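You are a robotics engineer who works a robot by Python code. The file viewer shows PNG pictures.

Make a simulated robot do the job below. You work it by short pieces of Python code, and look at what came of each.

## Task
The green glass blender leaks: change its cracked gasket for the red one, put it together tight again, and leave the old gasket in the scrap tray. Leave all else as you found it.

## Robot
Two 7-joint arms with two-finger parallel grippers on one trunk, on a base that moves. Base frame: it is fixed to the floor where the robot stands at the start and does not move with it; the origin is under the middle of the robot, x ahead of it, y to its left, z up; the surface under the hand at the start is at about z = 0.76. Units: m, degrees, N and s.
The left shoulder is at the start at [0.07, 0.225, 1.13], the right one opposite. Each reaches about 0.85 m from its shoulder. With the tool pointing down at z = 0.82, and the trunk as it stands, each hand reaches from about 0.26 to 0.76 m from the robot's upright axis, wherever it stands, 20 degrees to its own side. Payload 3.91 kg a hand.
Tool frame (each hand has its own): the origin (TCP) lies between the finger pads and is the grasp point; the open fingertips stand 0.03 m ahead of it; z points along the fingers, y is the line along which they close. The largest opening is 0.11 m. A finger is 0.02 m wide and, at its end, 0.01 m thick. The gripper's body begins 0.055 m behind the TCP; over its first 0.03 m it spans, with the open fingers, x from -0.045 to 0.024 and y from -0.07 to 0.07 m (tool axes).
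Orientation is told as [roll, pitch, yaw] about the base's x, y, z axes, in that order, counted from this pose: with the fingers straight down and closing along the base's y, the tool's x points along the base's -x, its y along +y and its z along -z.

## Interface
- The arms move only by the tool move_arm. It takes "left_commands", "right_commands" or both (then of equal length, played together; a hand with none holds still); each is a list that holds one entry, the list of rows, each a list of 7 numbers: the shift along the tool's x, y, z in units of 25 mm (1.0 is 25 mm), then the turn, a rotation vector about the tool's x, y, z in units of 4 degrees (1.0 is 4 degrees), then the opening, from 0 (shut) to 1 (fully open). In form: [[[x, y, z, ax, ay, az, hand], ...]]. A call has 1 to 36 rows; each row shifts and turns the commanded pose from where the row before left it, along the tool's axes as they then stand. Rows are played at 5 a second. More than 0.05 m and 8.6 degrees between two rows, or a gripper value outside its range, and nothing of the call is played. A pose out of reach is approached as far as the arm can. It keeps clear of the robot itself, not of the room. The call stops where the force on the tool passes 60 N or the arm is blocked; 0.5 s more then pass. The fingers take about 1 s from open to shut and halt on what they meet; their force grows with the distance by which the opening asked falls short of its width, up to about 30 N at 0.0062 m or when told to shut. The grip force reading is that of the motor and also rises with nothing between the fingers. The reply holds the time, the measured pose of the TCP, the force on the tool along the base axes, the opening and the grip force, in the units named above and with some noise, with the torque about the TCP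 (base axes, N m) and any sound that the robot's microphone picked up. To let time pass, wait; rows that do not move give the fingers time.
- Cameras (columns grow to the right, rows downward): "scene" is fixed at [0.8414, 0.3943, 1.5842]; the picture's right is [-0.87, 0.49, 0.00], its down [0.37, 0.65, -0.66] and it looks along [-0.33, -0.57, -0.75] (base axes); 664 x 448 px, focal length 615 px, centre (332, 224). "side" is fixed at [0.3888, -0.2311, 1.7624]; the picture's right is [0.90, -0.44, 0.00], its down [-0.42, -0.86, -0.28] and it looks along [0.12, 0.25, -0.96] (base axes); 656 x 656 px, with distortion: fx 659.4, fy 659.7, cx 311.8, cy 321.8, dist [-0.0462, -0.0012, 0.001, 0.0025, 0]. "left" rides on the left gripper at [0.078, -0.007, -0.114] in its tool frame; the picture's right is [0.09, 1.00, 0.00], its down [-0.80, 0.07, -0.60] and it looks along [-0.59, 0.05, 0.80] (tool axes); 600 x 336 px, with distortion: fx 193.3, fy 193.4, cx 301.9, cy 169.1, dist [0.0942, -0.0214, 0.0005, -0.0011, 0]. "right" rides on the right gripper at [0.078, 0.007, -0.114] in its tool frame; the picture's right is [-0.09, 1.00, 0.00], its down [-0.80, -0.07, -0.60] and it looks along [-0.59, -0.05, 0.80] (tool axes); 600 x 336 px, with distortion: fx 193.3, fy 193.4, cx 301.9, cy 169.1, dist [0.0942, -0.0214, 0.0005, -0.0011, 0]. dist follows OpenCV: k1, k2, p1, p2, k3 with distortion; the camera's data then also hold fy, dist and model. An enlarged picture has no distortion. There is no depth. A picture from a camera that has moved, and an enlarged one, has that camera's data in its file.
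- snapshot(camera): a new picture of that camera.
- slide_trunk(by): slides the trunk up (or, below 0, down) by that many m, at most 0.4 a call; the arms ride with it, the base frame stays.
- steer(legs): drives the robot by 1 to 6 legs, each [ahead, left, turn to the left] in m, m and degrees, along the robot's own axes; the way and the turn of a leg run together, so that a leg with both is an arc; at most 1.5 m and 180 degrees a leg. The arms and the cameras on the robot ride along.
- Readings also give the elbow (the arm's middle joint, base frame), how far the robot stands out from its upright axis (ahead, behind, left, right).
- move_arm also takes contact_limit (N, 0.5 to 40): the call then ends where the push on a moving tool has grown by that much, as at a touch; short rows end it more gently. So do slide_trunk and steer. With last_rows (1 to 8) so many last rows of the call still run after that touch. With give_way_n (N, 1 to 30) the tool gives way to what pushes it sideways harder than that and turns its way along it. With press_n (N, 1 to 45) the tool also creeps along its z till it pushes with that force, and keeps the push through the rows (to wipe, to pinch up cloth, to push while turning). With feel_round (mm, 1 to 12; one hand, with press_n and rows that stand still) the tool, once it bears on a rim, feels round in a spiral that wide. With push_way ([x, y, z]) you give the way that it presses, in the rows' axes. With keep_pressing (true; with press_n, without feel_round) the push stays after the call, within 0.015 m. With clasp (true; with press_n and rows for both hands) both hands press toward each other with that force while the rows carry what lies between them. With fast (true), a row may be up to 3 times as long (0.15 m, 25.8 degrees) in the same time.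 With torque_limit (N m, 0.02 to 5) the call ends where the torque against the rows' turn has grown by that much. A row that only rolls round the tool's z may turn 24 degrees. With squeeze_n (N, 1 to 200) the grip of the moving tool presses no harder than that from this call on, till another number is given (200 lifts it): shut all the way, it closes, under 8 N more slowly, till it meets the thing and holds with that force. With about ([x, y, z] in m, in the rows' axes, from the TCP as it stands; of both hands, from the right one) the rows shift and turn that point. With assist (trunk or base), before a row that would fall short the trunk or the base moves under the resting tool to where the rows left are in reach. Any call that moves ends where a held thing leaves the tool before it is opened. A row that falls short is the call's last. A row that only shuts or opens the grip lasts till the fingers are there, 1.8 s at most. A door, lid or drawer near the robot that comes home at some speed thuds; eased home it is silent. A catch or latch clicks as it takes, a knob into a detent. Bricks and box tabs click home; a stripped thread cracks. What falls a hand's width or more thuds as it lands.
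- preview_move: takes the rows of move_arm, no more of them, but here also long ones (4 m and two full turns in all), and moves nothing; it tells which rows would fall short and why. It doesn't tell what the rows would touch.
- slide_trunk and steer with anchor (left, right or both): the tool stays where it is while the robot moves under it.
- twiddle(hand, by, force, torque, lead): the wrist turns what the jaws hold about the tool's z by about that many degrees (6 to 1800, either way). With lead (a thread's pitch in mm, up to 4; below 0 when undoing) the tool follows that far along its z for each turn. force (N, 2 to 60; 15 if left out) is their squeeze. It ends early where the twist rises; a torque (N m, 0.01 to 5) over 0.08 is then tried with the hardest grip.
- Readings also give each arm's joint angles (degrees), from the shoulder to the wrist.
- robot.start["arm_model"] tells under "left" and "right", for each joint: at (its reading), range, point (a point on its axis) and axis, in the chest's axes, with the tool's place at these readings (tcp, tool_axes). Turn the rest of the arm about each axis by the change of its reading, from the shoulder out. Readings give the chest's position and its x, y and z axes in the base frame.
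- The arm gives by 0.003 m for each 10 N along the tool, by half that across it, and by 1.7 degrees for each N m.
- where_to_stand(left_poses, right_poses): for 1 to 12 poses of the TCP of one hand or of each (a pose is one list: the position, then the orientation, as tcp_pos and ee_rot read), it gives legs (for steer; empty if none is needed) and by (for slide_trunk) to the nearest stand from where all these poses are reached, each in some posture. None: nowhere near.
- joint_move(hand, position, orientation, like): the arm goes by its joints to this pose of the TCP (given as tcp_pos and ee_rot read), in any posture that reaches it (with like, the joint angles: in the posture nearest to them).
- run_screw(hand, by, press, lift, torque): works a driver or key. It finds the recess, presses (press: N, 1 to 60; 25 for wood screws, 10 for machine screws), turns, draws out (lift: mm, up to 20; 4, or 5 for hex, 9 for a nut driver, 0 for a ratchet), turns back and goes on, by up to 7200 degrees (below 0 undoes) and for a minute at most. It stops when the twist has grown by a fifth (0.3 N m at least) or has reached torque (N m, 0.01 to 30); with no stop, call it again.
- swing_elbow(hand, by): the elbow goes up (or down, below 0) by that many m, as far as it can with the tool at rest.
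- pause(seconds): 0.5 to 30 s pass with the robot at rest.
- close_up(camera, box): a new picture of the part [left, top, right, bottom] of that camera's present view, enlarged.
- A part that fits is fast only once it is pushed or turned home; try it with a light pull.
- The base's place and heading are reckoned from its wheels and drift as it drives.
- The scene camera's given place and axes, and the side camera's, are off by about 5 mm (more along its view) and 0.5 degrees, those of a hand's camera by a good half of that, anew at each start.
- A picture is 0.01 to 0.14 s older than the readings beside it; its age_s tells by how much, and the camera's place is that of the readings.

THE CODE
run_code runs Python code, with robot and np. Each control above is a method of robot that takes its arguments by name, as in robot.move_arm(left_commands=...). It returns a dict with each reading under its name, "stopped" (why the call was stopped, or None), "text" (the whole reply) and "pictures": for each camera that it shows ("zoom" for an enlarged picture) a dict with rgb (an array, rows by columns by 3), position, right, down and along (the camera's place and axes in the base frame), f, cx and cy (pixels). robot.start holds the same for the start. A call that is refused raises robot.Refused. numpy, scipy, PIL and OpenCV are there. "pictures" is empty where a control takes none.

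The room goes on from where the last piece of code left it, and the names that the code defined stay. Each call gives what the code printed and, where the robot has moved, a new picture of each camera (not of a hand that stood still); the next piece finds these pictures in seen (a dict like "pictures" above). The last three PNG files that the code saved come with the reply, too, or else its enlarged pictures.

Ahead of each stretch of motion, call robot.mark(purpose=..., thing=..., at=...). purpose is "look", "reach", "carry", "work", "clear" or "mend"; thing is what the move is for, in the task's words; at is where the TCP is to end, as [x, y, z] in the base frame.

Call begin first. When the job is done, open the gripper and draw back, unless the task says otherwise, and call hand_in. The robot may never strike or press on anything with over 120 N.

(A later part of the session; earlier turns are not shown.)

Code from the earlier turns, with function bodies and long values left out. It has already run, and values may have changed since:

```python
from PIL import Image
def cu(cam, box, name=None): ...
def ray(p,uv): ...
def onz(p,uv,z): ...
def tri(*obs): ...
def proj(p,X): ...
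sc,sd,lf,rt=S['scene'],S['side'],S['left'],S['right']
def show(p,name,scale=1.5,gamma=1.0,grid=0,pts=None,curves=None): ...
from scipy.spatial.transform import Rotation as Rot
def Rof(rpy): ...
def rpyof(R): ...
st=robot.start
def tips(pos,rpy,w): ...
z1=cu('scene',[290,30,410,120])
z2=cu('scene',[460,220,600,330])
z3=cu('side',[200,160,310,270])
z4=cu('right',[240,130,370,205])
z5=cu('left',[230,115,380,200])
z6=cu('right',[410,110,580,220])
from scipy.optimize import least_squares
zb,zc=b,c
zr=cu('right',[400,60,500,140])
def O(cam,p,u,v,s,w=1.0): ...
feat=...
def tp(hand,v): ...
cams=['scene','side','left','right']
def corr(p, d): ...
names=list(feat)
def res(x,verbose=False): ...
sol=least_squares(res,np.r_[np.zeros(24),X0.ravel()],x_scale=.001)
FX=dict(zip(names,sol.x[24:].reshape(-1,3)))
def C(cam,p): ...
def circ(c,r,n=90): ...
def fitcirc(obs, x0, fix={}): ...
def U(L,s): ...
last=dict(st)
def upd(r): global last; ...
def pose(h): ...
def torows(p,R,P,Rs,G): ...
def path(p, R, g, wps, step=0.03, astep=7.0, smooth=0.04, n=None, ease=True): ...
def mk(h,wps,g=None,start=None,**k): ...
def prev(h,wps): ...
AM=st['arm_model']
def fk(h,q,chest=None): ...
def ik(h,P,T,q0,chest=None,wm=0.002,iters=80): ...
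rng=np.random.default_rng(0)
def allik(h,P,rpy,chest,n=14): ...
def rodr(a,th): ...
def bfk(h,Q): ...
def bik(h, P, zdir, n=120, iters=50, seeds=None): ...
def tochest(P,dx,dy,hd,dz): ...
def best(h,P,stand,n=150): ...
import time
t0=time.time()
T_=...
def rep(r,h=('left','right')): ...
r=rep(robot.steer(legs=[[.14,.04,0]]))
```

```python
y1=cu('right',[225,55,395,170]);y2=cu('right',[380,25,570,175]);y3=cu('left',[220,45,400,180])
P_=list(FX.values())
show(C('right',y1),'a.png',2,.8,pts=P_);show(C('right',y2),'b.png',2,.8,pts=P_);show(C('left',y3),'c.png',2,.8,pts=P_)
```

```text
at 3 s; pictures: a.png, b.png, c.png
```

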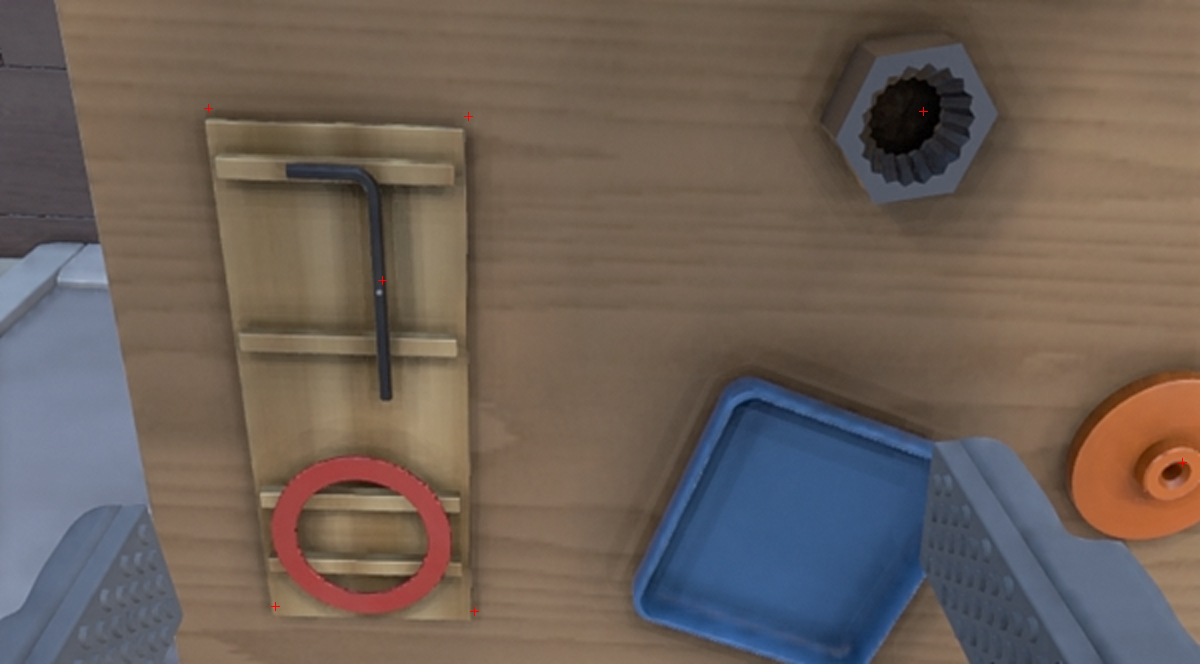

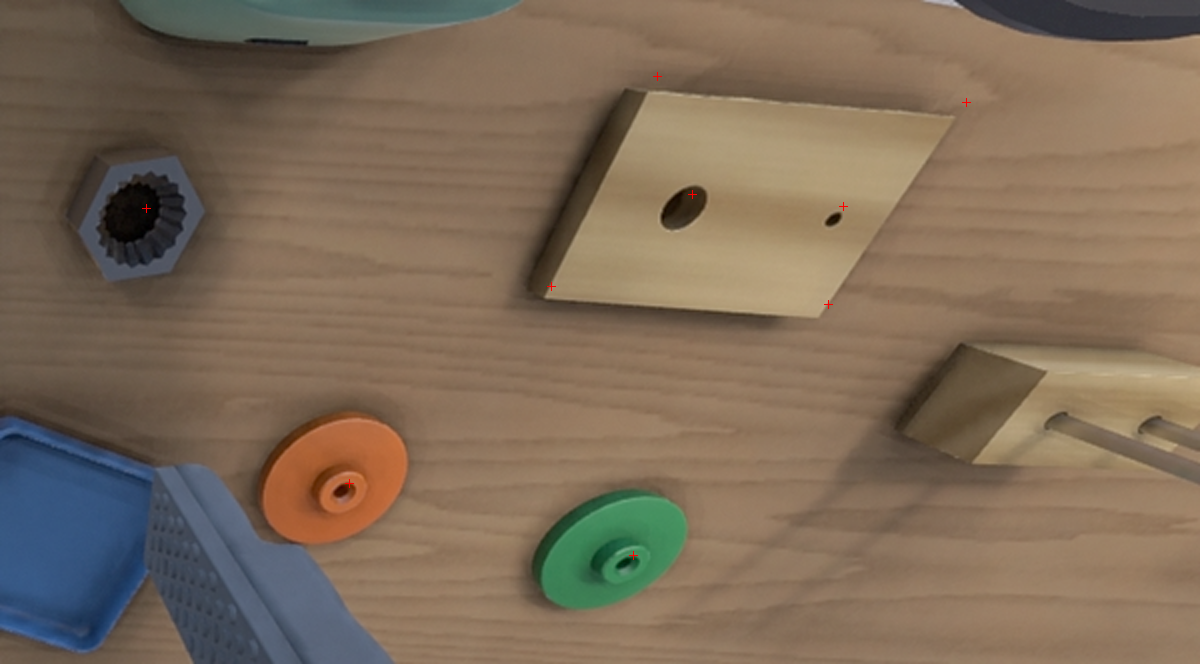

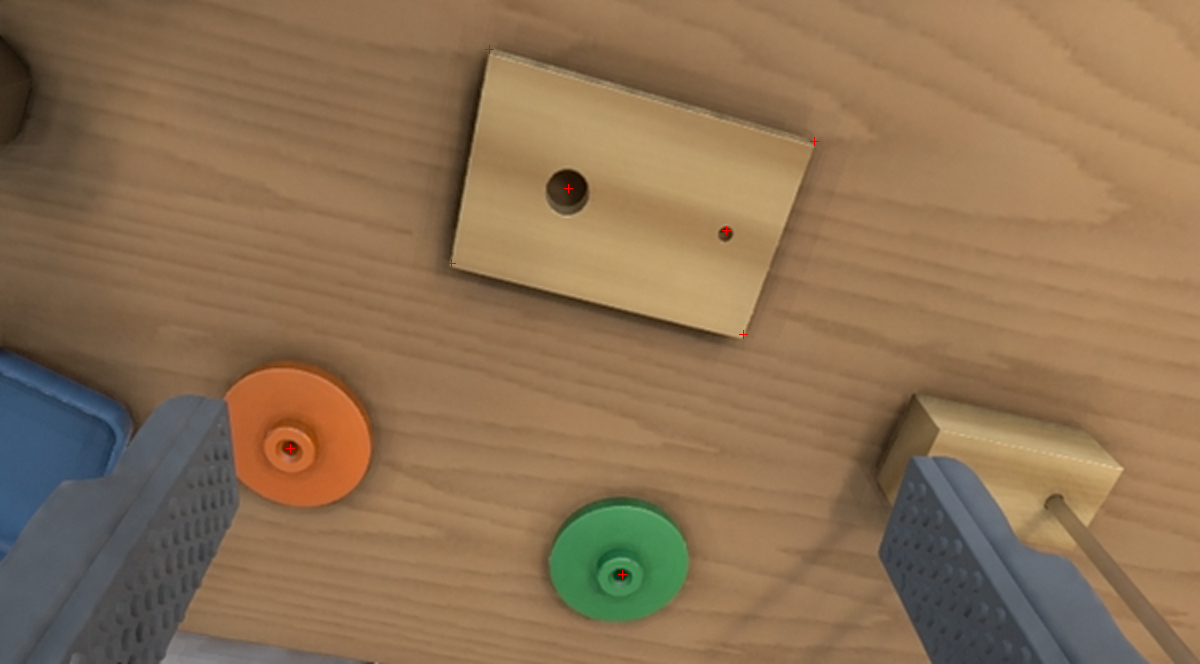

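```python
def mount(p,pos,rpy):
    R=Rof(rpy);M=np.stack([p['right'],p['down'],p['along']],1)
    return (R.T@(np.array(p['position'])-pos)).round(4),Rot.from_matrix(R.T@M).as_rotvec(degrees=True).round(2)
for p in (rt,z4,z6,zr): print('R0',mount(p,st['right_tcp_pos'],st['right_ee_rot']))
for p in (seen['right'],y1,y2): print('R1',mount(p,last['right_tcp_pos'],last['right_ee_rot']))
for p in (lf,z5,zb): print('L0',mount(p,st['left_tcp_pos'],st['left_ee_rot']))
for p in (seen['left'],y3): print('L1',mount(p,last['left_tcp_pos'],last['left_ee_rot']))
for i in range(3):
    r=robot.snapshot(camera='right');print(r['text'][:200],r['pictures']['right']['position'],r['pictures']['right']['along'])
print(st['chest axes'],last['chest axes'])
```

```text
R0 (array([ 0.0778,  0.0083, -0.1147]), array([-27.44, -30.07,  91.47]))
R0 (array([ 0.0778,  0.0083, -0.1147]), array([-27.44, -30.07,  91.47]))
R0 (array([ 0.0778,  0.0083, -0.1147]), array([-27.44, -30.07,  91.47]))
R0 (array([ 0.0778,  0.0083, -0.1147]), array([-27.44, -30.07,  91.47]))
R1 (array([ 0.0757,  0.0077, -0.1141]), array([-27.52, -30.18,  91.46]))
R1 (array([ 0.0757,  0.0077, -0.1141]), array([-27.52, -30.18,  91.46]))
R1 (array([ 0.0757,  0.0077, -0.1141]), array([-27.52, -30.18,  91.46]))
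L0 (array([ 0.0764, -0.0074, -0.1145]), array([-29.59, -26.93,  81.91]))
L0 (array([ 0.0764, -0.0074, -0.1145]), array([-29.59, -26.93,  81.91]))
L0 (array([ 0.0764, -0.0074, -0.1145]), array([-29.59, -26.93,  81.91]))
L1 (array([ 0.078 , -0.0069, -0.1146]), array([-29.39, -26.76,  81.85]))
L1 (array([ 0.078 , -0.0069, -0.1146]), array([-29.39, -26.76,  81.85]))
taken [ 0.5133 -0.1983  1.2408] [ 0.5904 -0.0512 -0.8054]
taken [ 0.5133 -0.1983  1.2408] [ 0.5904 -0.0512 -0.8054]
taken [ 0.5133 -0.1983  1.2408] [ 0.5904 -0.0512 -0.8054]
[[1.0, 0.0, -0.0037], [0.0, 1.0, 0.0004], [0.0037, -0.0004, 1.0]] [[1.0, 0.0044, -0.0041], [-0.0044, 1.0, 0.0002], [0.0041, -0.0002, 1.0]]
at 3 s; pictures: none, as the robot has not moved
```

```python
s1=dict(last)
TL=tips(s1['left_tcp_pos'],s1['left_ee_rot'],.11);TR=tips(s1['right_tcp_pos'],s1['right_ee_rot'],.11)
y4=cu('scene',[210,45,340,140]); show(C('scene',y4),'a.png',1.5,0.7,pts=TR)
y5=cu('scene',[430,310,560,405]); show(C('scene',y5),'b.png',1.5,0.7,pts=TL)
y6=cu('side',[290,50,400,160]); show(C('side',y6),'c.png',1.5,0.7,pts=TL)
```

```text
at 3 s; pictures: a.png, b.png, c.png
```

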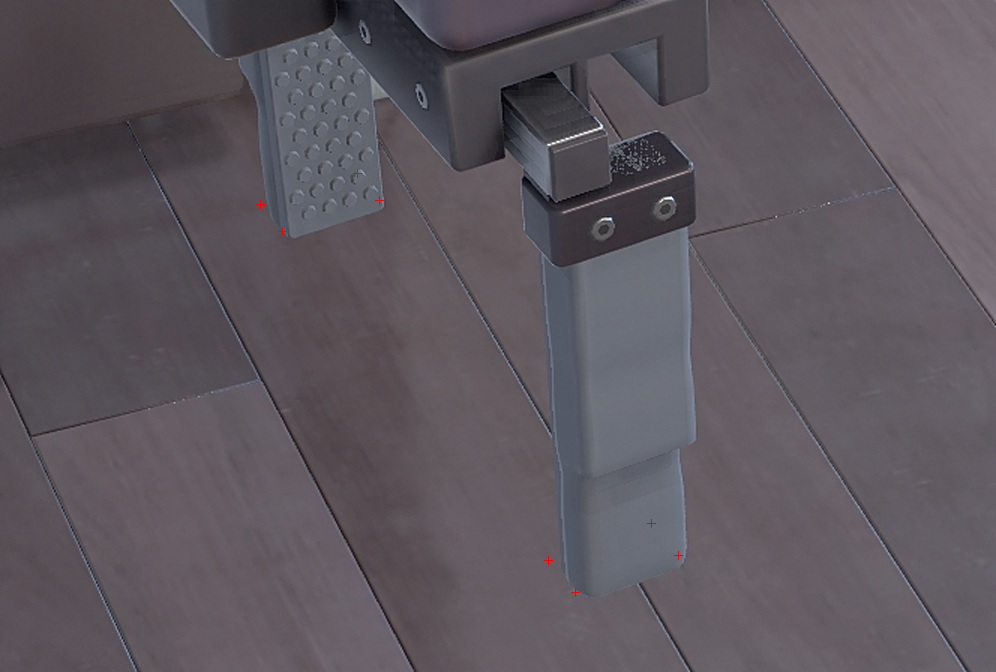

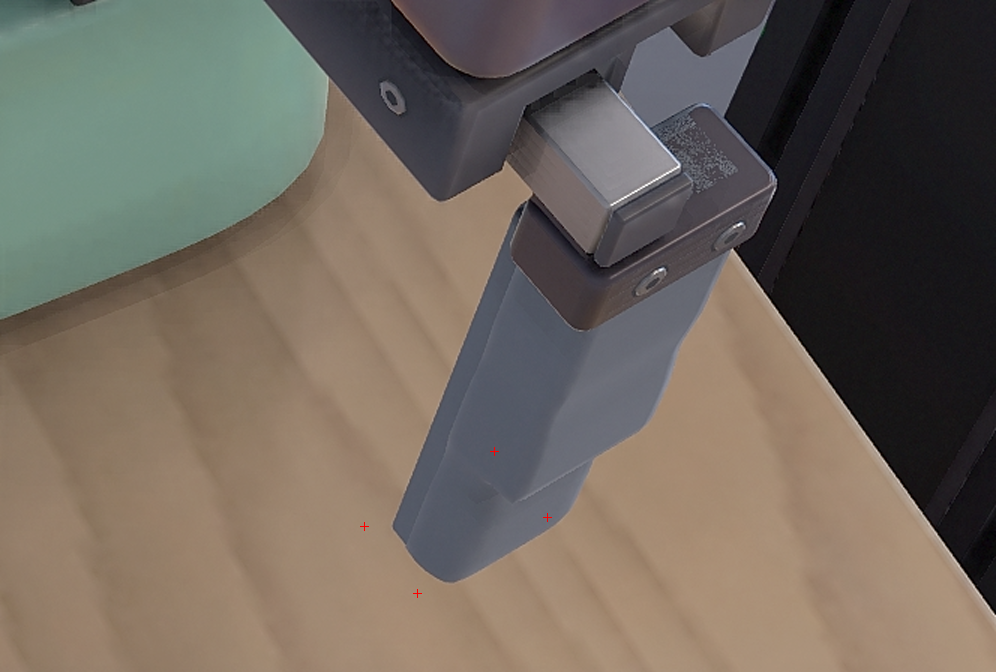

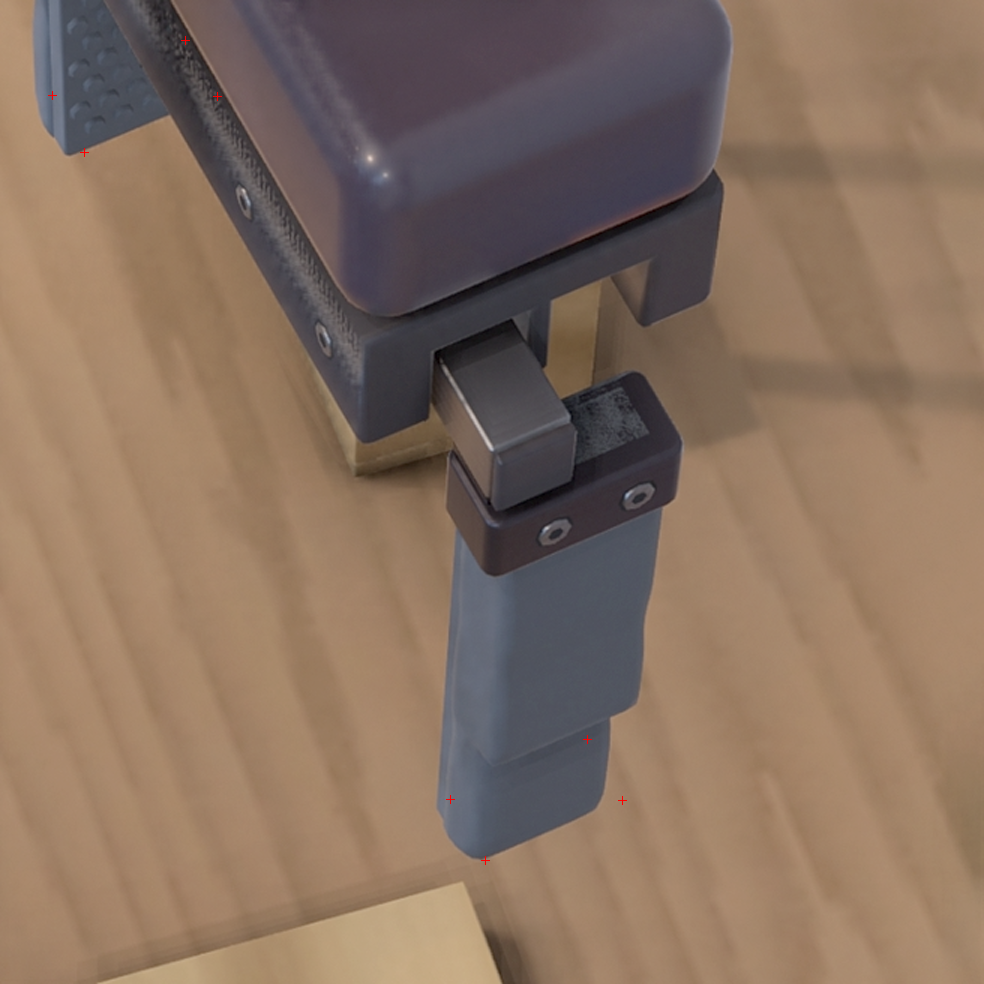

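```python
def O1(cam,p,u,v,s,w=1.0): return (cam,p,np.array([(u+.5)/s,(v+.5)/s]),w,1)
F2={n:[o+(0,) for o in L] for n,L in feat.items()}
for n,o in [('bd1',O1('right',y1,205,119,2)),('bd2',O1('right',y1,464,128,2)),('bd3',O1('right',y1,470,619,2)),('bd4',O1('right',y1,272,615,2)),('five',O1('right',y1,379,292,2)),('sock',O1('right',y1,917,124,2)),('orange',O1('right',y1,1173,471,2)),
 ('big',O1('right',y2,683,207,2)),('small',O1('right',y2,833,219,2)),('w1',O1('right',y2,648,91,2)),('w2',O1('right',y2,544,298,2)),('w3',O1('right',y2,819,317,2)),('w4',O1('right',y2,956,116,2)),('green',O1('right',y2,627,564,2)),
 ('big',O1('left',y3,567,192,2)),('small',O1('left',y3,725,234,2)),('w1',O1('left',y3,490,53,2)),('w2',O1('left',y3,451,266,2)),('w3',O1('left',y3,743,337,2)),('w4',O1('left',y3,814,146,2)),('green',O1('left',y3,621,577,2)),('orange',O1('left',y3,290,450,2))]:
    F2[n].append(o)
# fingertip observations: (hand, stance, tool point, obs)
KN=[('right',0,[-.01,-.055,.03],O('scene',z1,296,295,1.5)),('right',0,[.01,-.055,.03],O('scene',z1,380,268,1.5)),
('right',0,[-.01,.065,.03],O('scene',z1,611,621,1.5)),('right',0,[.01,.065,.03],O('scene',z1,699,590,1.5)),
('left',0,[-.01,-.055,.03],O('scene',z2,193,155,1.5)),('left',0,[-.01,.065,.03],O('scene',z2,643,632,1.5)),
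('left',0,[.01,-.065,.03],O('side',z3,466,785,1.5)),('left',0,[-.01,-.065,.03],O('side',z3,604,724,1.5)),
('right',1,[-.01,-.055,.03],O('scene',y4,290,239,1.5)),('right',1,[.01,-.055,.03],O('scene',y4,385,208,1.5)),
('right',1,[-.01,.065,.03],O('scene',y4,587,600,1.5)),('right',1,[.01,.065,.03],O('scene',y4,687,565,1.5)),
('left',1,[-.01,.055,.03],O('scene',y5,391,528,1.5)),('left',1,[-.01,.065,.03],O('scene',y5,442,589,1.5)),('left',1,[.01,.065,.03],O('scene',y5,570,517,1.5)),
('left',1,[.01,.055,.03],O('side',y6,66,157,1.5)),('left',1,[.01,-.065,.03],O('side',y6,471,866,1.5)),('left',1,[-.01,-.065,.03],O('side',y6,607,807,1.5))]
# fingertips in the hand's own camera fix the mount (nominal mount assumed for the picture's pose)
NOM={'left':np.array([.078,-.007,-.114]),'right':np.array([.078,.007,-.114])}
def nomcam(h,p):
    s=1 if h=='left' else -1
    rv={'left':[-29.49,-26.85,81.88],'right':[-27.48,-30.12,91.47]}[h]
    M=Rot.from_rotvec(rv,degrees=True).as_matrix();q=dict(p);q['position']=NOM[h];q['right'],q['down'],q['along']=M.T;return q
OWN=[('left',[.01,.055,.03],O('left',z5,951,156,1.7)),('left',[-.01,.055,.03],O('left',z5,908,287,1.7)),('left',[.01,-.055,.03],O('left',z5,49,83,1.7)),('left',[-.01,-.055,.03],O('left',z5,67,222,1.7)),
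('right',[.01,.055,.03],O('right',z4,971,17,1.7)),('right',[-.01,.055,.03],O('right',z4,953,180,1.7)),('right',[-.01,-.055,.03],O('right',z4,16,238,1.7)),('right',[.01,-.055,.03],O('right',y1,146,504,2))]
SS=[st,s1]
def odo(P,od):  # true frame -> reckoned frame at the new stand
    c=np.array([.14,.04,0]);return Rot.from_euler('z',od[2]).apply(np.array(P)-c)+c+[od[0],od[1],0]
def odoinv(P,od):
    c=np.array([.14,.04,0]);return Rot.from_euler('z',-od[2]).apply(np.array(P)-c-[od[0],od[1],0])+c
def res2(x,verbose=False):
    D={c:x[6*i:6*i+6] for i,c in enumerate(cams)};od=x[24:27];N=x[27:51].reshape(2,2,6);NT=x[51:63].reshape(2,2,3);X=x[63:].reshape(-1,3);r=[]
    def e(P,q,uv): return (proj(q,P)[0]-uv)/q['f']*np.linalg.norm(P-q['position'])
    for n,P in zip(names,X):
        for cam,p,uv,w,k in F2[n]:
            d=D[cam]+(N[k,int(cam=='right')] if cam in NOM else 0)
            ee=e(odo(P,od) if k else P,corr(p,d),uv);r+=list(ee/.0003)
            if verbose and np.abs(ee).max()>.0005: print(n,cam,k,(ee*1e3).round(1))
    for h,k,v,(cam,p,uv,w) in KN:
        P=np.array(SS[k][h+'_tcp_pos'])+Rof(SS[k][h+'_ee_rot'])@np.array(v)+NT[k,int(h=='right')]
        ee=e(odoinv(P,od) if k else P,corr(p,D[cam]),uv);r+=list(ee/.0007)
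        if verbose: print('K',h,k,cam,(ee*1e3).round(1),end='; ')
    for h,v,(cam,p,uv,w) in OWN:
        ee=e(np.array(v),corr(nomcam(h,p),D[cam]),uv);r+=list(ee/.0007)
        if verbose: print('own',h,(ee*1e3).round(1),end='; ')
    for c in cams:
        s=1 if c in('scene','side') else .55
        r+=list(D[c][:3]/(np.array([.004,.004,.007])*s))+list(D[c][3:]/(np.radians(.4)*s))
    r+=list(od/[.003,.003,np.radians(.3)])+list((N/np.r_[[.001]*3,[np.radians(.12)]*3]).ravel())+list(NT.ravel()/.0007)
    return np.array(r)
sol2=least_squares(res2,np.r_[sol.x[:24],np.zeros(39),sol.x[24:]],x_scale=.001)
res2(sol2.x,True);print()
CD={c:sol2.x[6*i:6*i+6] for i,c in enumerate(cams)};OD=sol2.x[24:27]
for c_ in cams: print(c_,(CD[c_][:3]*1000).round(1),np.degrees(CD[c_][3:]).round(2))
print('odo',OD[:2]*1e3,np.degrees(OD[2]));print((sol2.x[27:51].reshape(4,6)*np.r_[[1e3]*3,[57.3]*3]).round(2))
FX={n:odo(P,OD) for n,P in zip(names,sol2.x[63:].reshape(-1,3))}
for n in names: print(n,FX[n].round(4))
def C(cam,p):
    q=corr(p,CD[cam])
    if cam in('scene','side'):
        q['position']=odo(q['position'],OD);Rz=Rot.from_euler('z',OD[2])
        for k in('right','down','along'): q[k]=Rz.apply(q[k])
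    return q
```

```text
w1 side 0 [ 0.2 -0.7]
orange side 0 [-0.1  0.6]
orange right 1 [0.3 0.7]
K right 0 scene [-0.   0.3]; K right 0 scene [0.3 0.1]; K right 0 scene [-0.5  0.1]; K right 0 scene [-0.1 -0.3]; K left 0 scene [0.1 0.1]; K left 0 scene [0.2 0.2]; K left 0 side [-0.2  0.3]; K left 0 side [-0.4  0.4]; K right 1 scene [-0.  -0.1]; K right 1 scene [ 0.4 -0.2]; K right 1 scene [-0.3 -0.1]; K right 1 scene [ 0.3 -0.5]; K left 1 scene [-0.5 -0.4]; K left 1 scene [-0.1  0.4]; K left 1 scene [ 0.  -0.3]; K left 1 side [-0.2 -0.1]; K left 1 side [-0.5 -0.1]; K left 1 side [-0.3 -0.3]; own left [-0.2 -0.3]; own left [-0.5  0.2]; own left [ 0.3 -0.1]; own left [0.2 0.6]; own right [-0.3  0.1]; own right [-0.4 -0.6]; own right [0.6 0.5]; own right [ 0.4 -0.4]; 
scene [ 0.8 -0.6  9.2] [0.16 0.09 0.  ]
side [-7.1  0.8  3.8] [ 0.01 -0.13  0.03]
left [-2.1 -1.1 -1. ] [0.1  0.13 0.03]
right [ 1.7 -4.3 -4. ] [ 0.06  0.09 -0.06]
odo [ 2.18608387 -0.24090844] -0.12074613962663956
[[ 0.6  -0.58 -0.99  0.01  0.07  0.04]
 [-0.42  0.67 -0.16 -0.1   0.01  0.02]
 [-0.38 -0.46  0.05  0.07 -0.   -0.01]
 [ 0.11 -0.93 -1.25  0.09 -0.02 -0.02]]
bd1 [ 0.588  -0.337   0.7659]
bd2 [ 0.5995 -0.2386  0.7652]
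bd3 [ 0.8259 -0.2647  0.7665]
bd4 [ 0.8147 -0.3631  0.7668]
five [ 0.6546 -0.2797  0.7793]
big [0.6256 0.1878 0.7766]
small [0.6369 0.2612 0.7773]
w1 [0.575  0.1506 0.7763]
w2 [0.6633 0.1371 0.777 ]
w3 [0.6841 0.279  0.7777]
w4 [0.5967 0.2924 0.777 ]
green [0.8243 0.2376 0.7843]
orange [0.7618 0.0579 0.7834]
sock [ 0.6058 -0.0732  0.7949]
cap [ 0.4658 -0.0115  1.1162]
hub [ 0.4652 -0.0131  0.9256]
at 3 s; pictures: none, as the robot has not moved
```

```python
AX=np.array([.4655,-.012])
pL=np.array([.5983,.1824,1.1243]);RL=Rof([0,0,.2])
wps=[([.55,.12,1.165],[0,0,-45],.9),([*AX,1.165],[0,0,-135],.72)]
P,Rs,G=path(pL,RL,1,wps,step=.03,astep=7.6)
rows=torows(pL,RL,P,Rs,G);print(len(rows),np.abs(np.array(rows)).max(0))
print(robot.preview_move(left_commands=[rows])['text'])
```

```text
22 [0.45468686 0.4554588  0.23524603 0.         0.         1.63285024
 0.992775  ]
every row is in reach
at 3 s; pictures: scene, side
```

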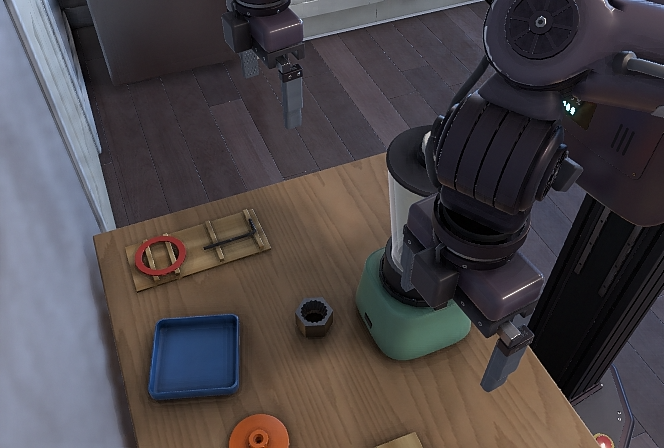

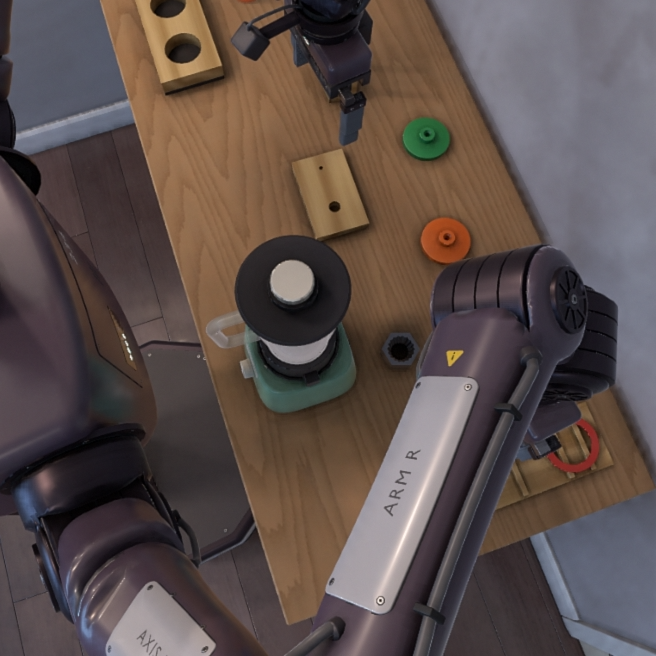

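```python
robot.mark(purpose='reach',thing='blender jar',at=[.4655,-.012,1.1245])
r=rep(robot.move_arm(left_commands=[rows]),('left',))
CMD={'left':(P[-1],Rs[-1],G[-1])}
v1=cu('left',[170,40,440,200])
cs=[circ([*AX,1.1162],.0205),circ([*AX,1.1045],.0265),circ([*AX,1.0915],.0265),circ([*AX,1.090],.062)]
show(C('left',v1),'a.png',2,.7,curves=cs)
```

```text
stopped: None
   time: 9.0
   left_tcp_pos: [0.4631, -0.0115, 1.1661]
   left_ee_rot: [-0.2, 0.1, -134.7]
   left_wrist_force: [-0.7, 0.3, 0.1]
   left_ft_torque: [0.03, -0.01, -0.02]
   left_gripper_width: 0.0791
   left_grip_force: 0.0
   left_joint angles: [158.0, 6.1, -109.2, 107.8, -51.6, 60.2, 66.8]
   left_elbow: [0.33, 0.2801, 1.465]
   left joints allow a turn about the tool's z of: [250.0, -110.0]
   robot x, y, heading: [0.1402, 0.0394, 0.2]
   chest position: [0.1447, 0.04, 1.1898]
at 9 s; pictures: scene, left, side, a.png
```

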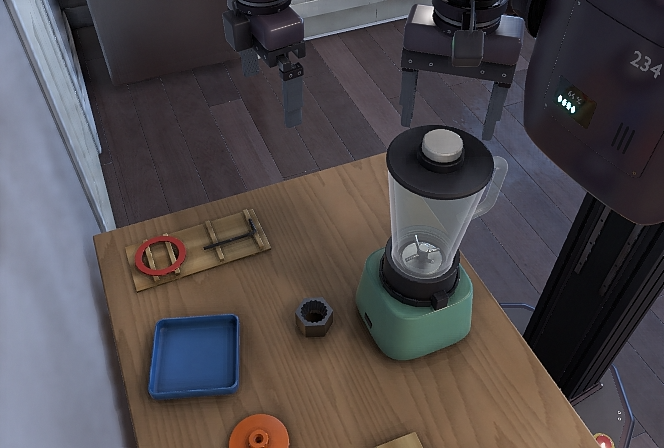

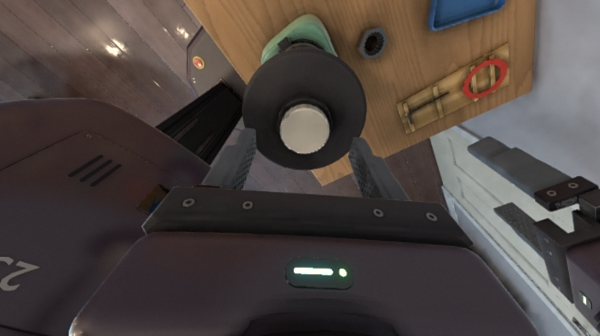

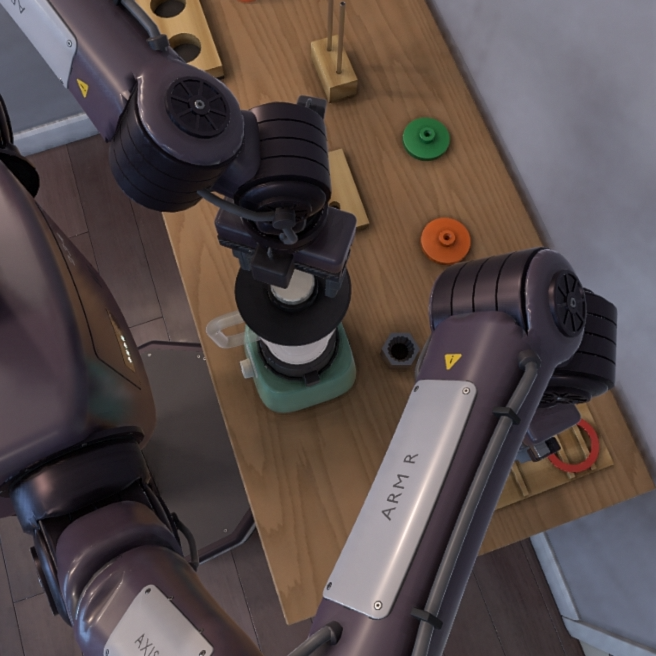

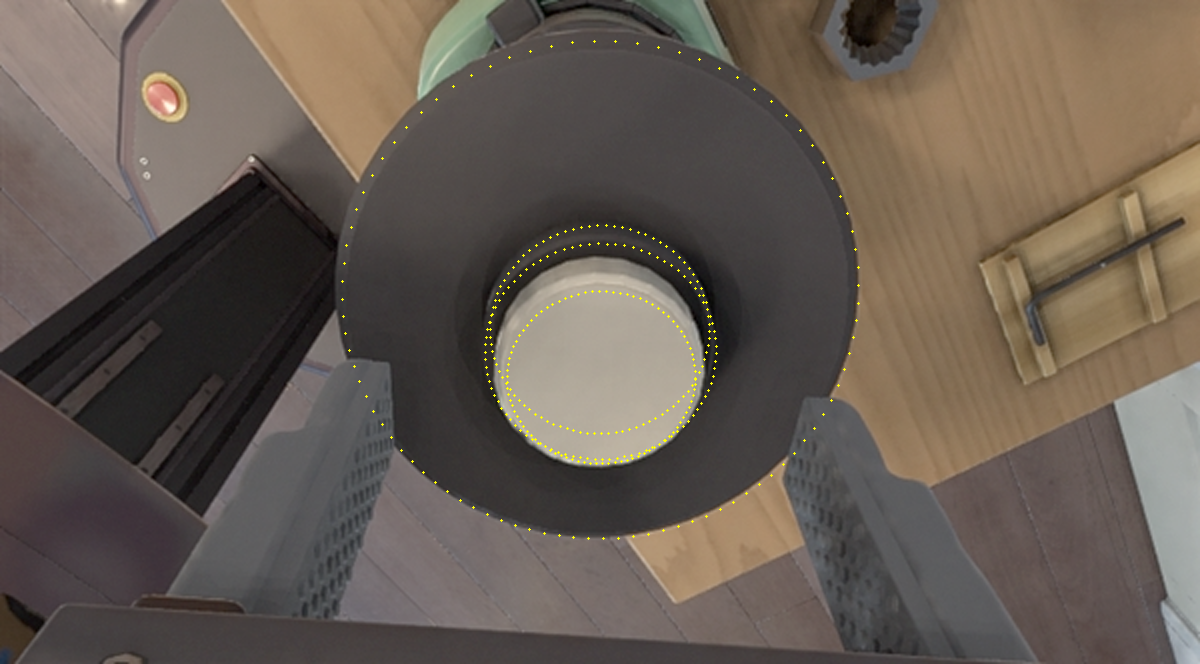

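```python
def toolcam(h,p):  # camera in tool frame, calibrated
    return corr(nomcam(h,p),CD[h])
def edgepts(p,pred,chan=None,half=10,sign=0):
    # refine predicted closed curve (pixels) to the strongest radial edge
    im=p['rgb'].astype(float);g=im.mean(2) if chan is None else chan(im)
    from scipy.ndimage import map_coordinates,gaussian_filter
    g=gaussian_filter(g,.8);c=pred.mean(0);out=[]
    for q in pred:
        n=(q-c)/np.linalg.norm(q-c);t=np.arange(-half,half,.25);pp=q+t[:,None]*n-.5
        v=map_coordinates(g,[pp[:,1],pp[:,0]],order=1,mode='nearest');d=np.gradient(v)
        k=np.argmax(np.abs(d) if sign==0 else d*sign);out.append(q+t[k]*n)
    return np.array(out)
T1=toolcam('left',v1)
zc_=1.166-1.1162
# far half of the cap outline is its top edge, near half its lower edge
pr=proj(T1,circ([0,0,zc_+.001],.022,48));E=edgepts(v1,pr,half=8,sign=-1)
def rr(x):
    o=[]
    for uv in E:
        a=np.linalg.norm(onz(T1,uv,x[2]+.0012)[:2]-x[:2])-x[3];b=np.linalg.norm(onz(T1,uv,x[2]+.0117)[:2]-x[:2])-x[3];m_=np.linalg.norm(onz(T1,uv,x[2]+.006)[:2]-x[:2])-x[3]
        o.append(min(a,b,m_))
    return np.r_[o,(x[2]-zc_)*1.0]
s=least_squares(rr,[0,0,zc_,.022],x_scale=.001,loss='soft_l1',f_scale=.0003);print((s.x*1e3).round(1),np.std(s.fun)*1e3)
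print('in base',CMD['left'][1]@np.r_[s.x[:2],0])
v2=cu('scene',[380,50,530,190])
show(C('scene',v2),'a.png',2,.7,pts=tips(last['left_tcp_pos'],last['left_ee_rot'],.0791),curves=cs[:2])
```

```text
[ 0.1  1.1 49.8 22.6] 1.0545792934981408
in base [ 0.00079462 -0.00071091  0.        ]
at 9 s; pictures: a.png
```

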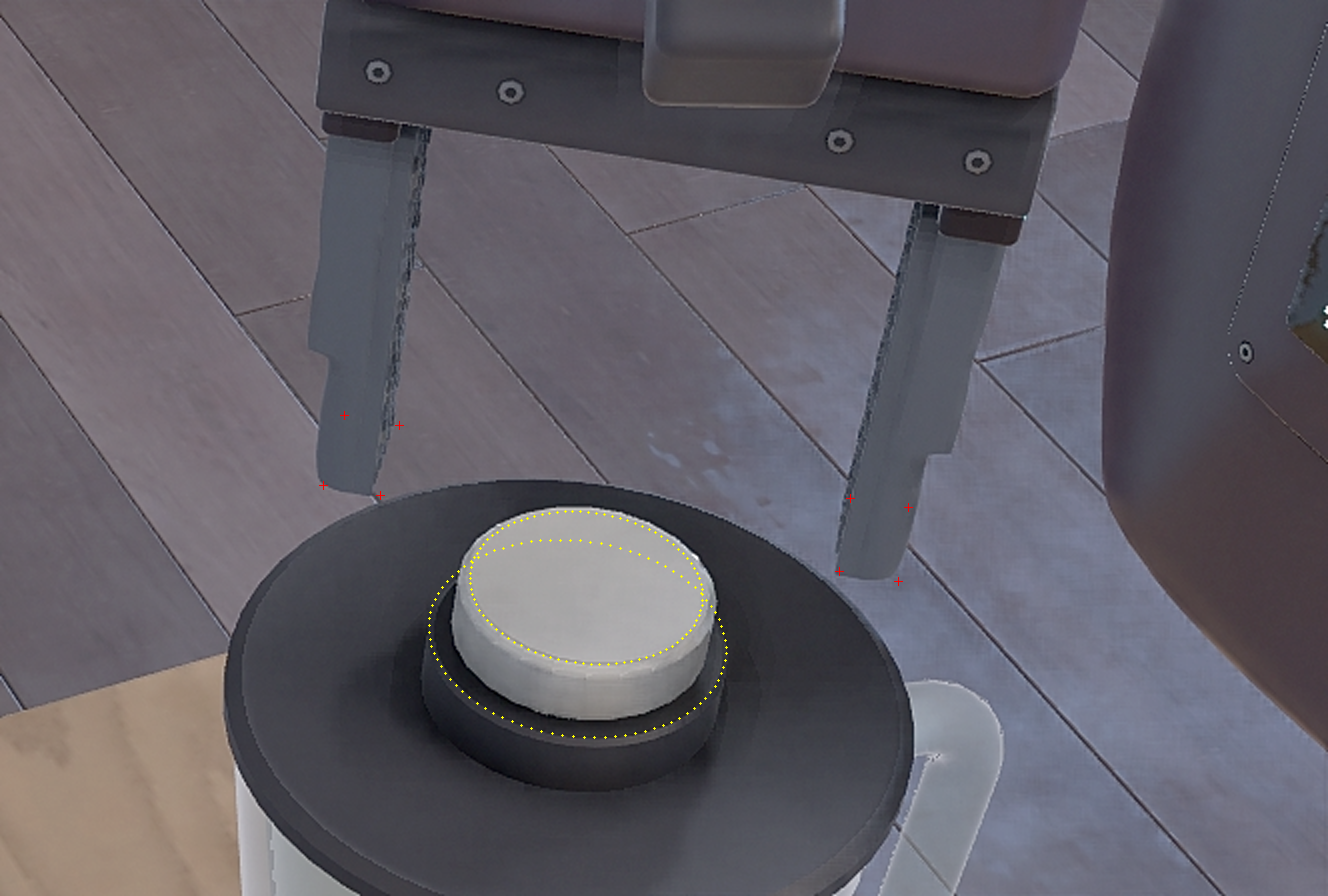

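```python
def go(h,wps,show_=True,extra=None,g=None,tail=None,**k):
    p,R,g0=CMD[h]
    if g is not None: g0=g
    P,Rs,G=path(p,R,g0,wps,**k)
    for gg in (tail or []):
        P.append(P[-1]);Rs.append(Rs[-1]);G.append(gg)
    rows=torows(p,R,P,Rs,G)
    r=robot.move_arm(**{h+'_commands':[rows]},**(extra or {}))
    (rep(r,(h,)) if show_ else upd(r))
    CMD[h]=(P[-1],Rs[-1],G[-1])
    if r.get('stopped'): print('STOPPED',r['stopped'])
    return r
p,R,g=CMD['left']
tgt=p+R@np.array([0,.001,.0422])
r=go('left',[(tgt,None,.66)],step=.014,tail=[0,0,0])
```

```text
stopped: None
   time: 11.6
   left_tcp_pos: [0.4646, -0.0122, 1.1237]
   left_ee_rot: [-0.2, -0.1, -135.1]
   left_wrist_force: [2.1, -0.1, 0.0]
   left_mean force: [1.03, 0.45, 0.08]
   left_ft_torque: [-0.03, -0.04, 0.01]
   left_gripper_width: 0.0526
   left_grip_force: 30.3
   left_joint angles: [152.8, 5.8, -109.0, 111.5, -50.2, 53.0, 69.4]
   left_elbow: [0.3541, 0.2814, 1.4511]
   left joints allow a turn about the tool's z of: [250.0, -110.0]
   robot x, y, heading: [0.1402, 0.0394, 0.2]
   chest position: [0.1446, 0.04, 1.1893]
at 12 s; pictures: scene, left, side
```

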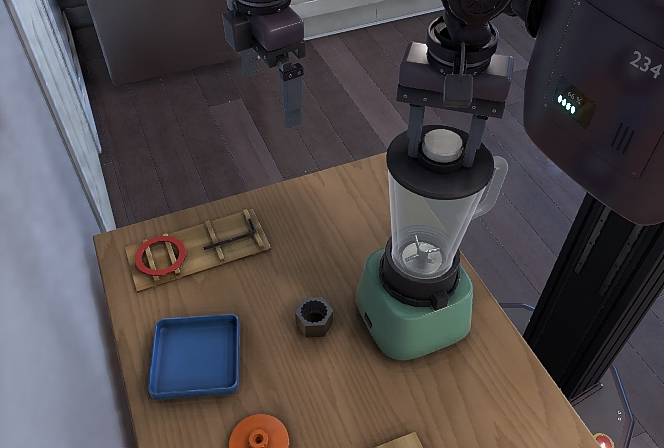

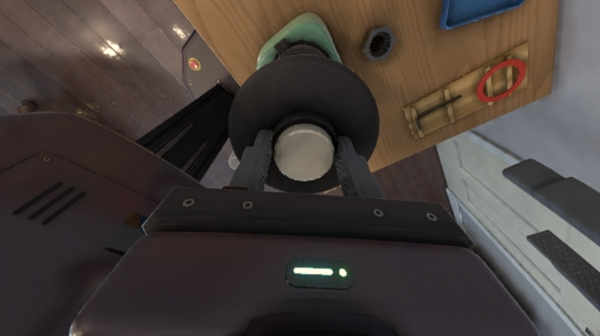

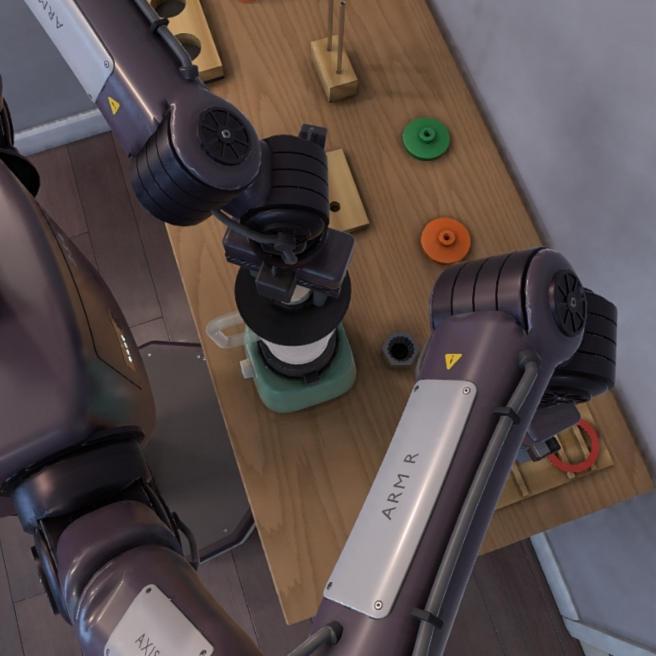

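```python
ref_scene=cu('scene',[340,115,530,370]);ref_side=cu('side',[195,280,375,425])
robot.mark(purpose='work',thing='blender jar',at=[.4655,-.012,1.124])
p,R,g=CMD['left'];P_JAR=p.copy();R_JAR=R.copy()
r=go('left',[(p,R@Rot.from_euler('z',-16,degrees=True).as_matrix(),0)],astep=3,extra=dict(torque_limit=1.5))
w1=cu('scene',[340,115,530,370]);w2=cu('side',[195,280,375,425])
Image.fromarray(np.hstack([ref_scene['rgb'],w1['rgb']])).save('a.png');Image.fromarray(np.hstack([ref_side['rgb'],w2['rgb']])).save('b.png')
```

```text
stopped: None
   time: 13.4
   left_tcp_pos: [0.4648, -0.0122, 1.1239]
   left_ee_rot: [-0.2, -0.2, -119.6]
   left_wrist_force: [-1.2, 3.2, 2.0]
   left_ft_torque: [-0.05, -0.01, -0.17]
   left_gripper_width: 0.0526
   left_grip_force: 30.2
   left_joint angles: [150.3, 6.0, -106.9, 110.7, -54.4, 52.0, 82.9]
   left_elbow: [0.3659, 0.2815, 1.4479]
   left joints allow a turn about the tool's z of: [270.0, -90.0]
   robot x, y, heading: [0.1402, 0.0394, 0.2]
   chest position: [0.1439, 0.041, 1.1881]
at 13 s; pictures: scene, left, side, a.png, b.png
```

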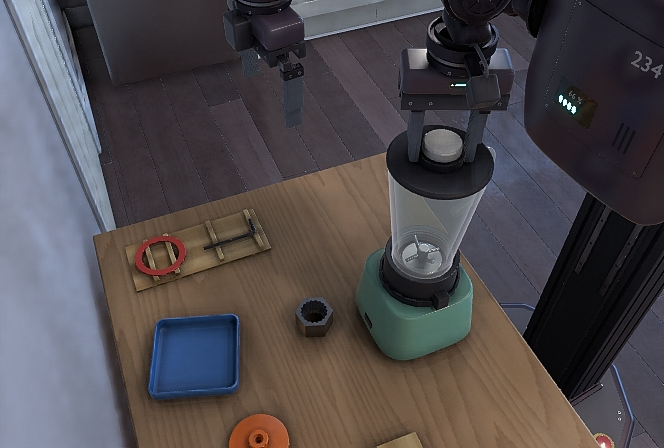

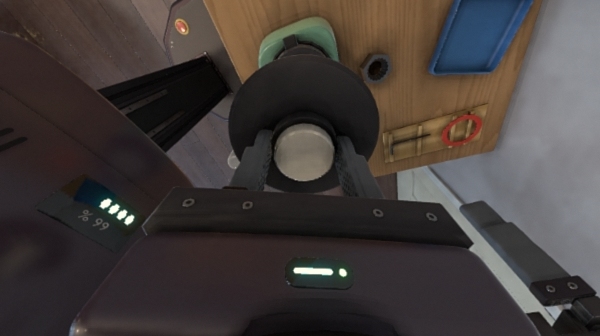

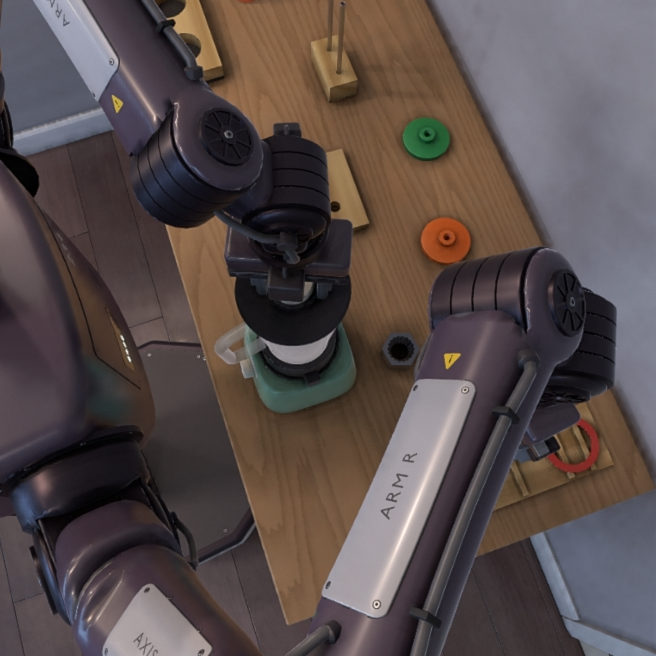

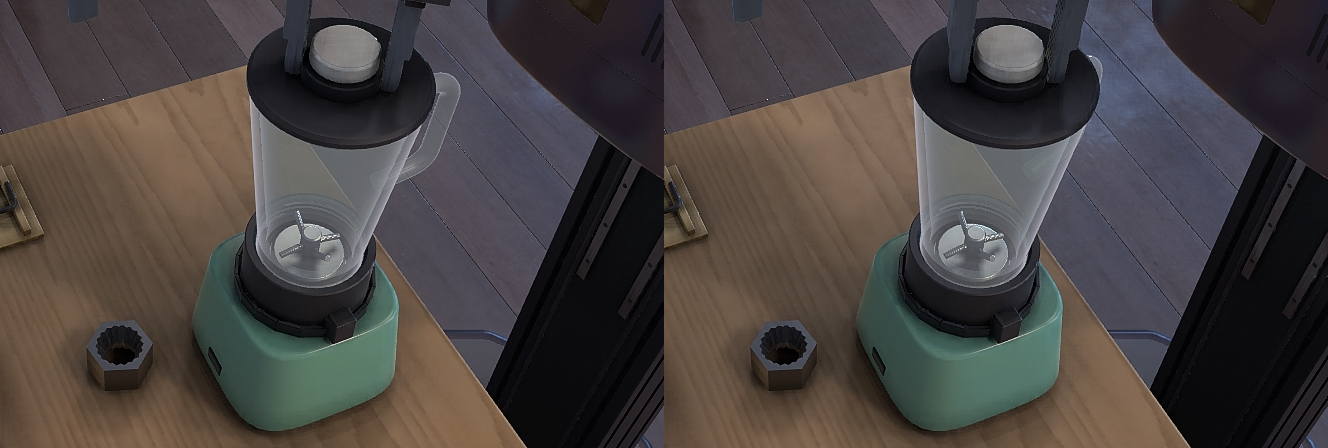

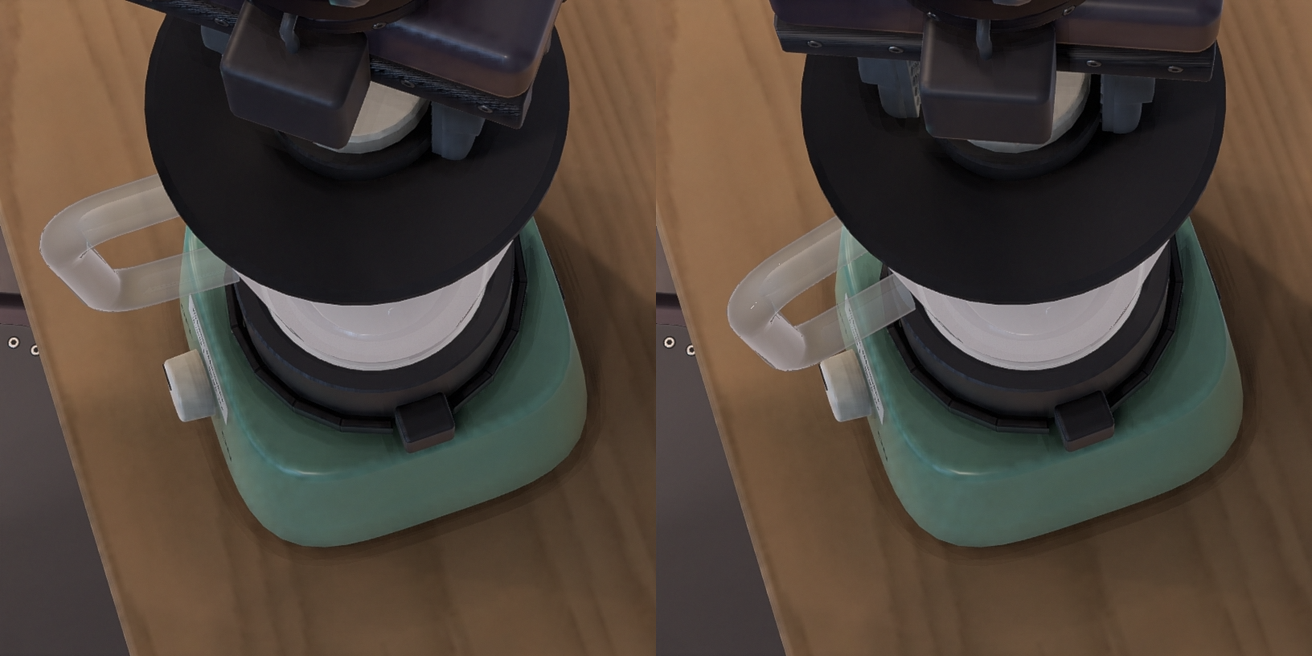

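```python
ZC=C('scene',zc);ZB=C('left',zb)
def oncyl(p,uv,c,r,far=True):
    o,d=ray(p,uv);a=d[:2]@d[:2];b_=2*(o[:2]-c)@d[:2];cc=(o[:2]-c)@(o[:2]-c)-r*r
    t=(-b_+(1 if far else -1)*np.sqrt(b_*b_-4*a*cc))/(2*a);X=o+t*d
    return X.round(4),round(np.degrees(np.arctan2(*(X[:2]-c)[::-1])),1)
c0=FX['hub'][:2]
for uv in U([(437,94),(432,126),(428,159),(600,75),(600,106)],2): print(oncyl(ZC,uv,c0,.042))
print('plate',fitcirc([(ZC,U([(347,420),(590,237),(897,470),(780,290),(420,290),(820,625)],2))],[*c0,.9,.027],{0:c0[0],1:c0[1]}))
print('collar',fitcirc([(ZC,U([(116,370),(1150,420),(690,803),(300,668),(1000,700),(165,190)],2))],[*c0,.91,.05],{0:c0[0],1:c0[1]}))
print('collar in',fitcirc([(ZC,U([(180,350),(1085,440),(680,745),(330,625),(960,645)],2))],[*c0,.91,.045],{0:c0[0],1:c0[1]}))
```

```text
(array([ 0.4599, -0.0547,  0.9131]), np.float64(-97.1))
(array([ 0.46  , -0.0547,  0.908 ]), np.float64(-97.1))
(array([ 0.4599, -0.0547,  0.9027]), np.float64(-97.2))
(array([ 0.4434, -0.049 ,  0.9124]), np.float64(-121.2))
(array([ 0.4429, -0.0487,  0.9075]), np.float64(-122.0))
plate (array([ 0.4652, -0.0131,  0.9027,  0.028 ]), array([-0.5,  0.1, -0.1,  0.1, -0. ,  0.4]))
collar (array([ 0.4652, -0.0131,  0.9143,  0.0515]), array([ 0.1,  0. ,  0.8, -0.6, -0.4,  0.1]))
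collar in (array([ 0.4652, -0.0131,  0.9144,  0.045 ]), array([ 0.3,  0.1,  0.5, -0. , -0.9]))
at 13 s; pictures: none, as the robot has not moved
```

```python
robot.mark(purpose='work',thing='blender jar',at=[.4655,-.012,1.132])
r=rep(robot.twiddle(hand='left',by=-720,force=30,torque=0.8,lead=-4),('left',))
```

```text
stopped: None
   time: 67.7
   left_tcp_pos: [0.4675, -0.0108, 1.1303]
   left_ee_rot: [-0.7, -0.3, -119.9]
   left_wrist_force: [0.3, -0.5, 0.8]
   left_mean force: [-0.3, -0.27, -0.34]
   left_ft_torque: [0.03, 0.0, -0.01]
   left_gripper_width: 0.0664
   left_grip_force: 0.0
   left_joint angles: [134.1, 7.4, -91.0, 106.0, -80.6, 43.6, 71.9]
   left_elbow: [0.425, 0.2882, 1.3951]
   robot x, y, heading: [0.1402, 0.0394, 0.2]
   chest position: [0.1439, 0.0405, 1.188]
   fingers rolled: -720.0
   strokes: 5
at 68 s; pictures: scene, left, side
```

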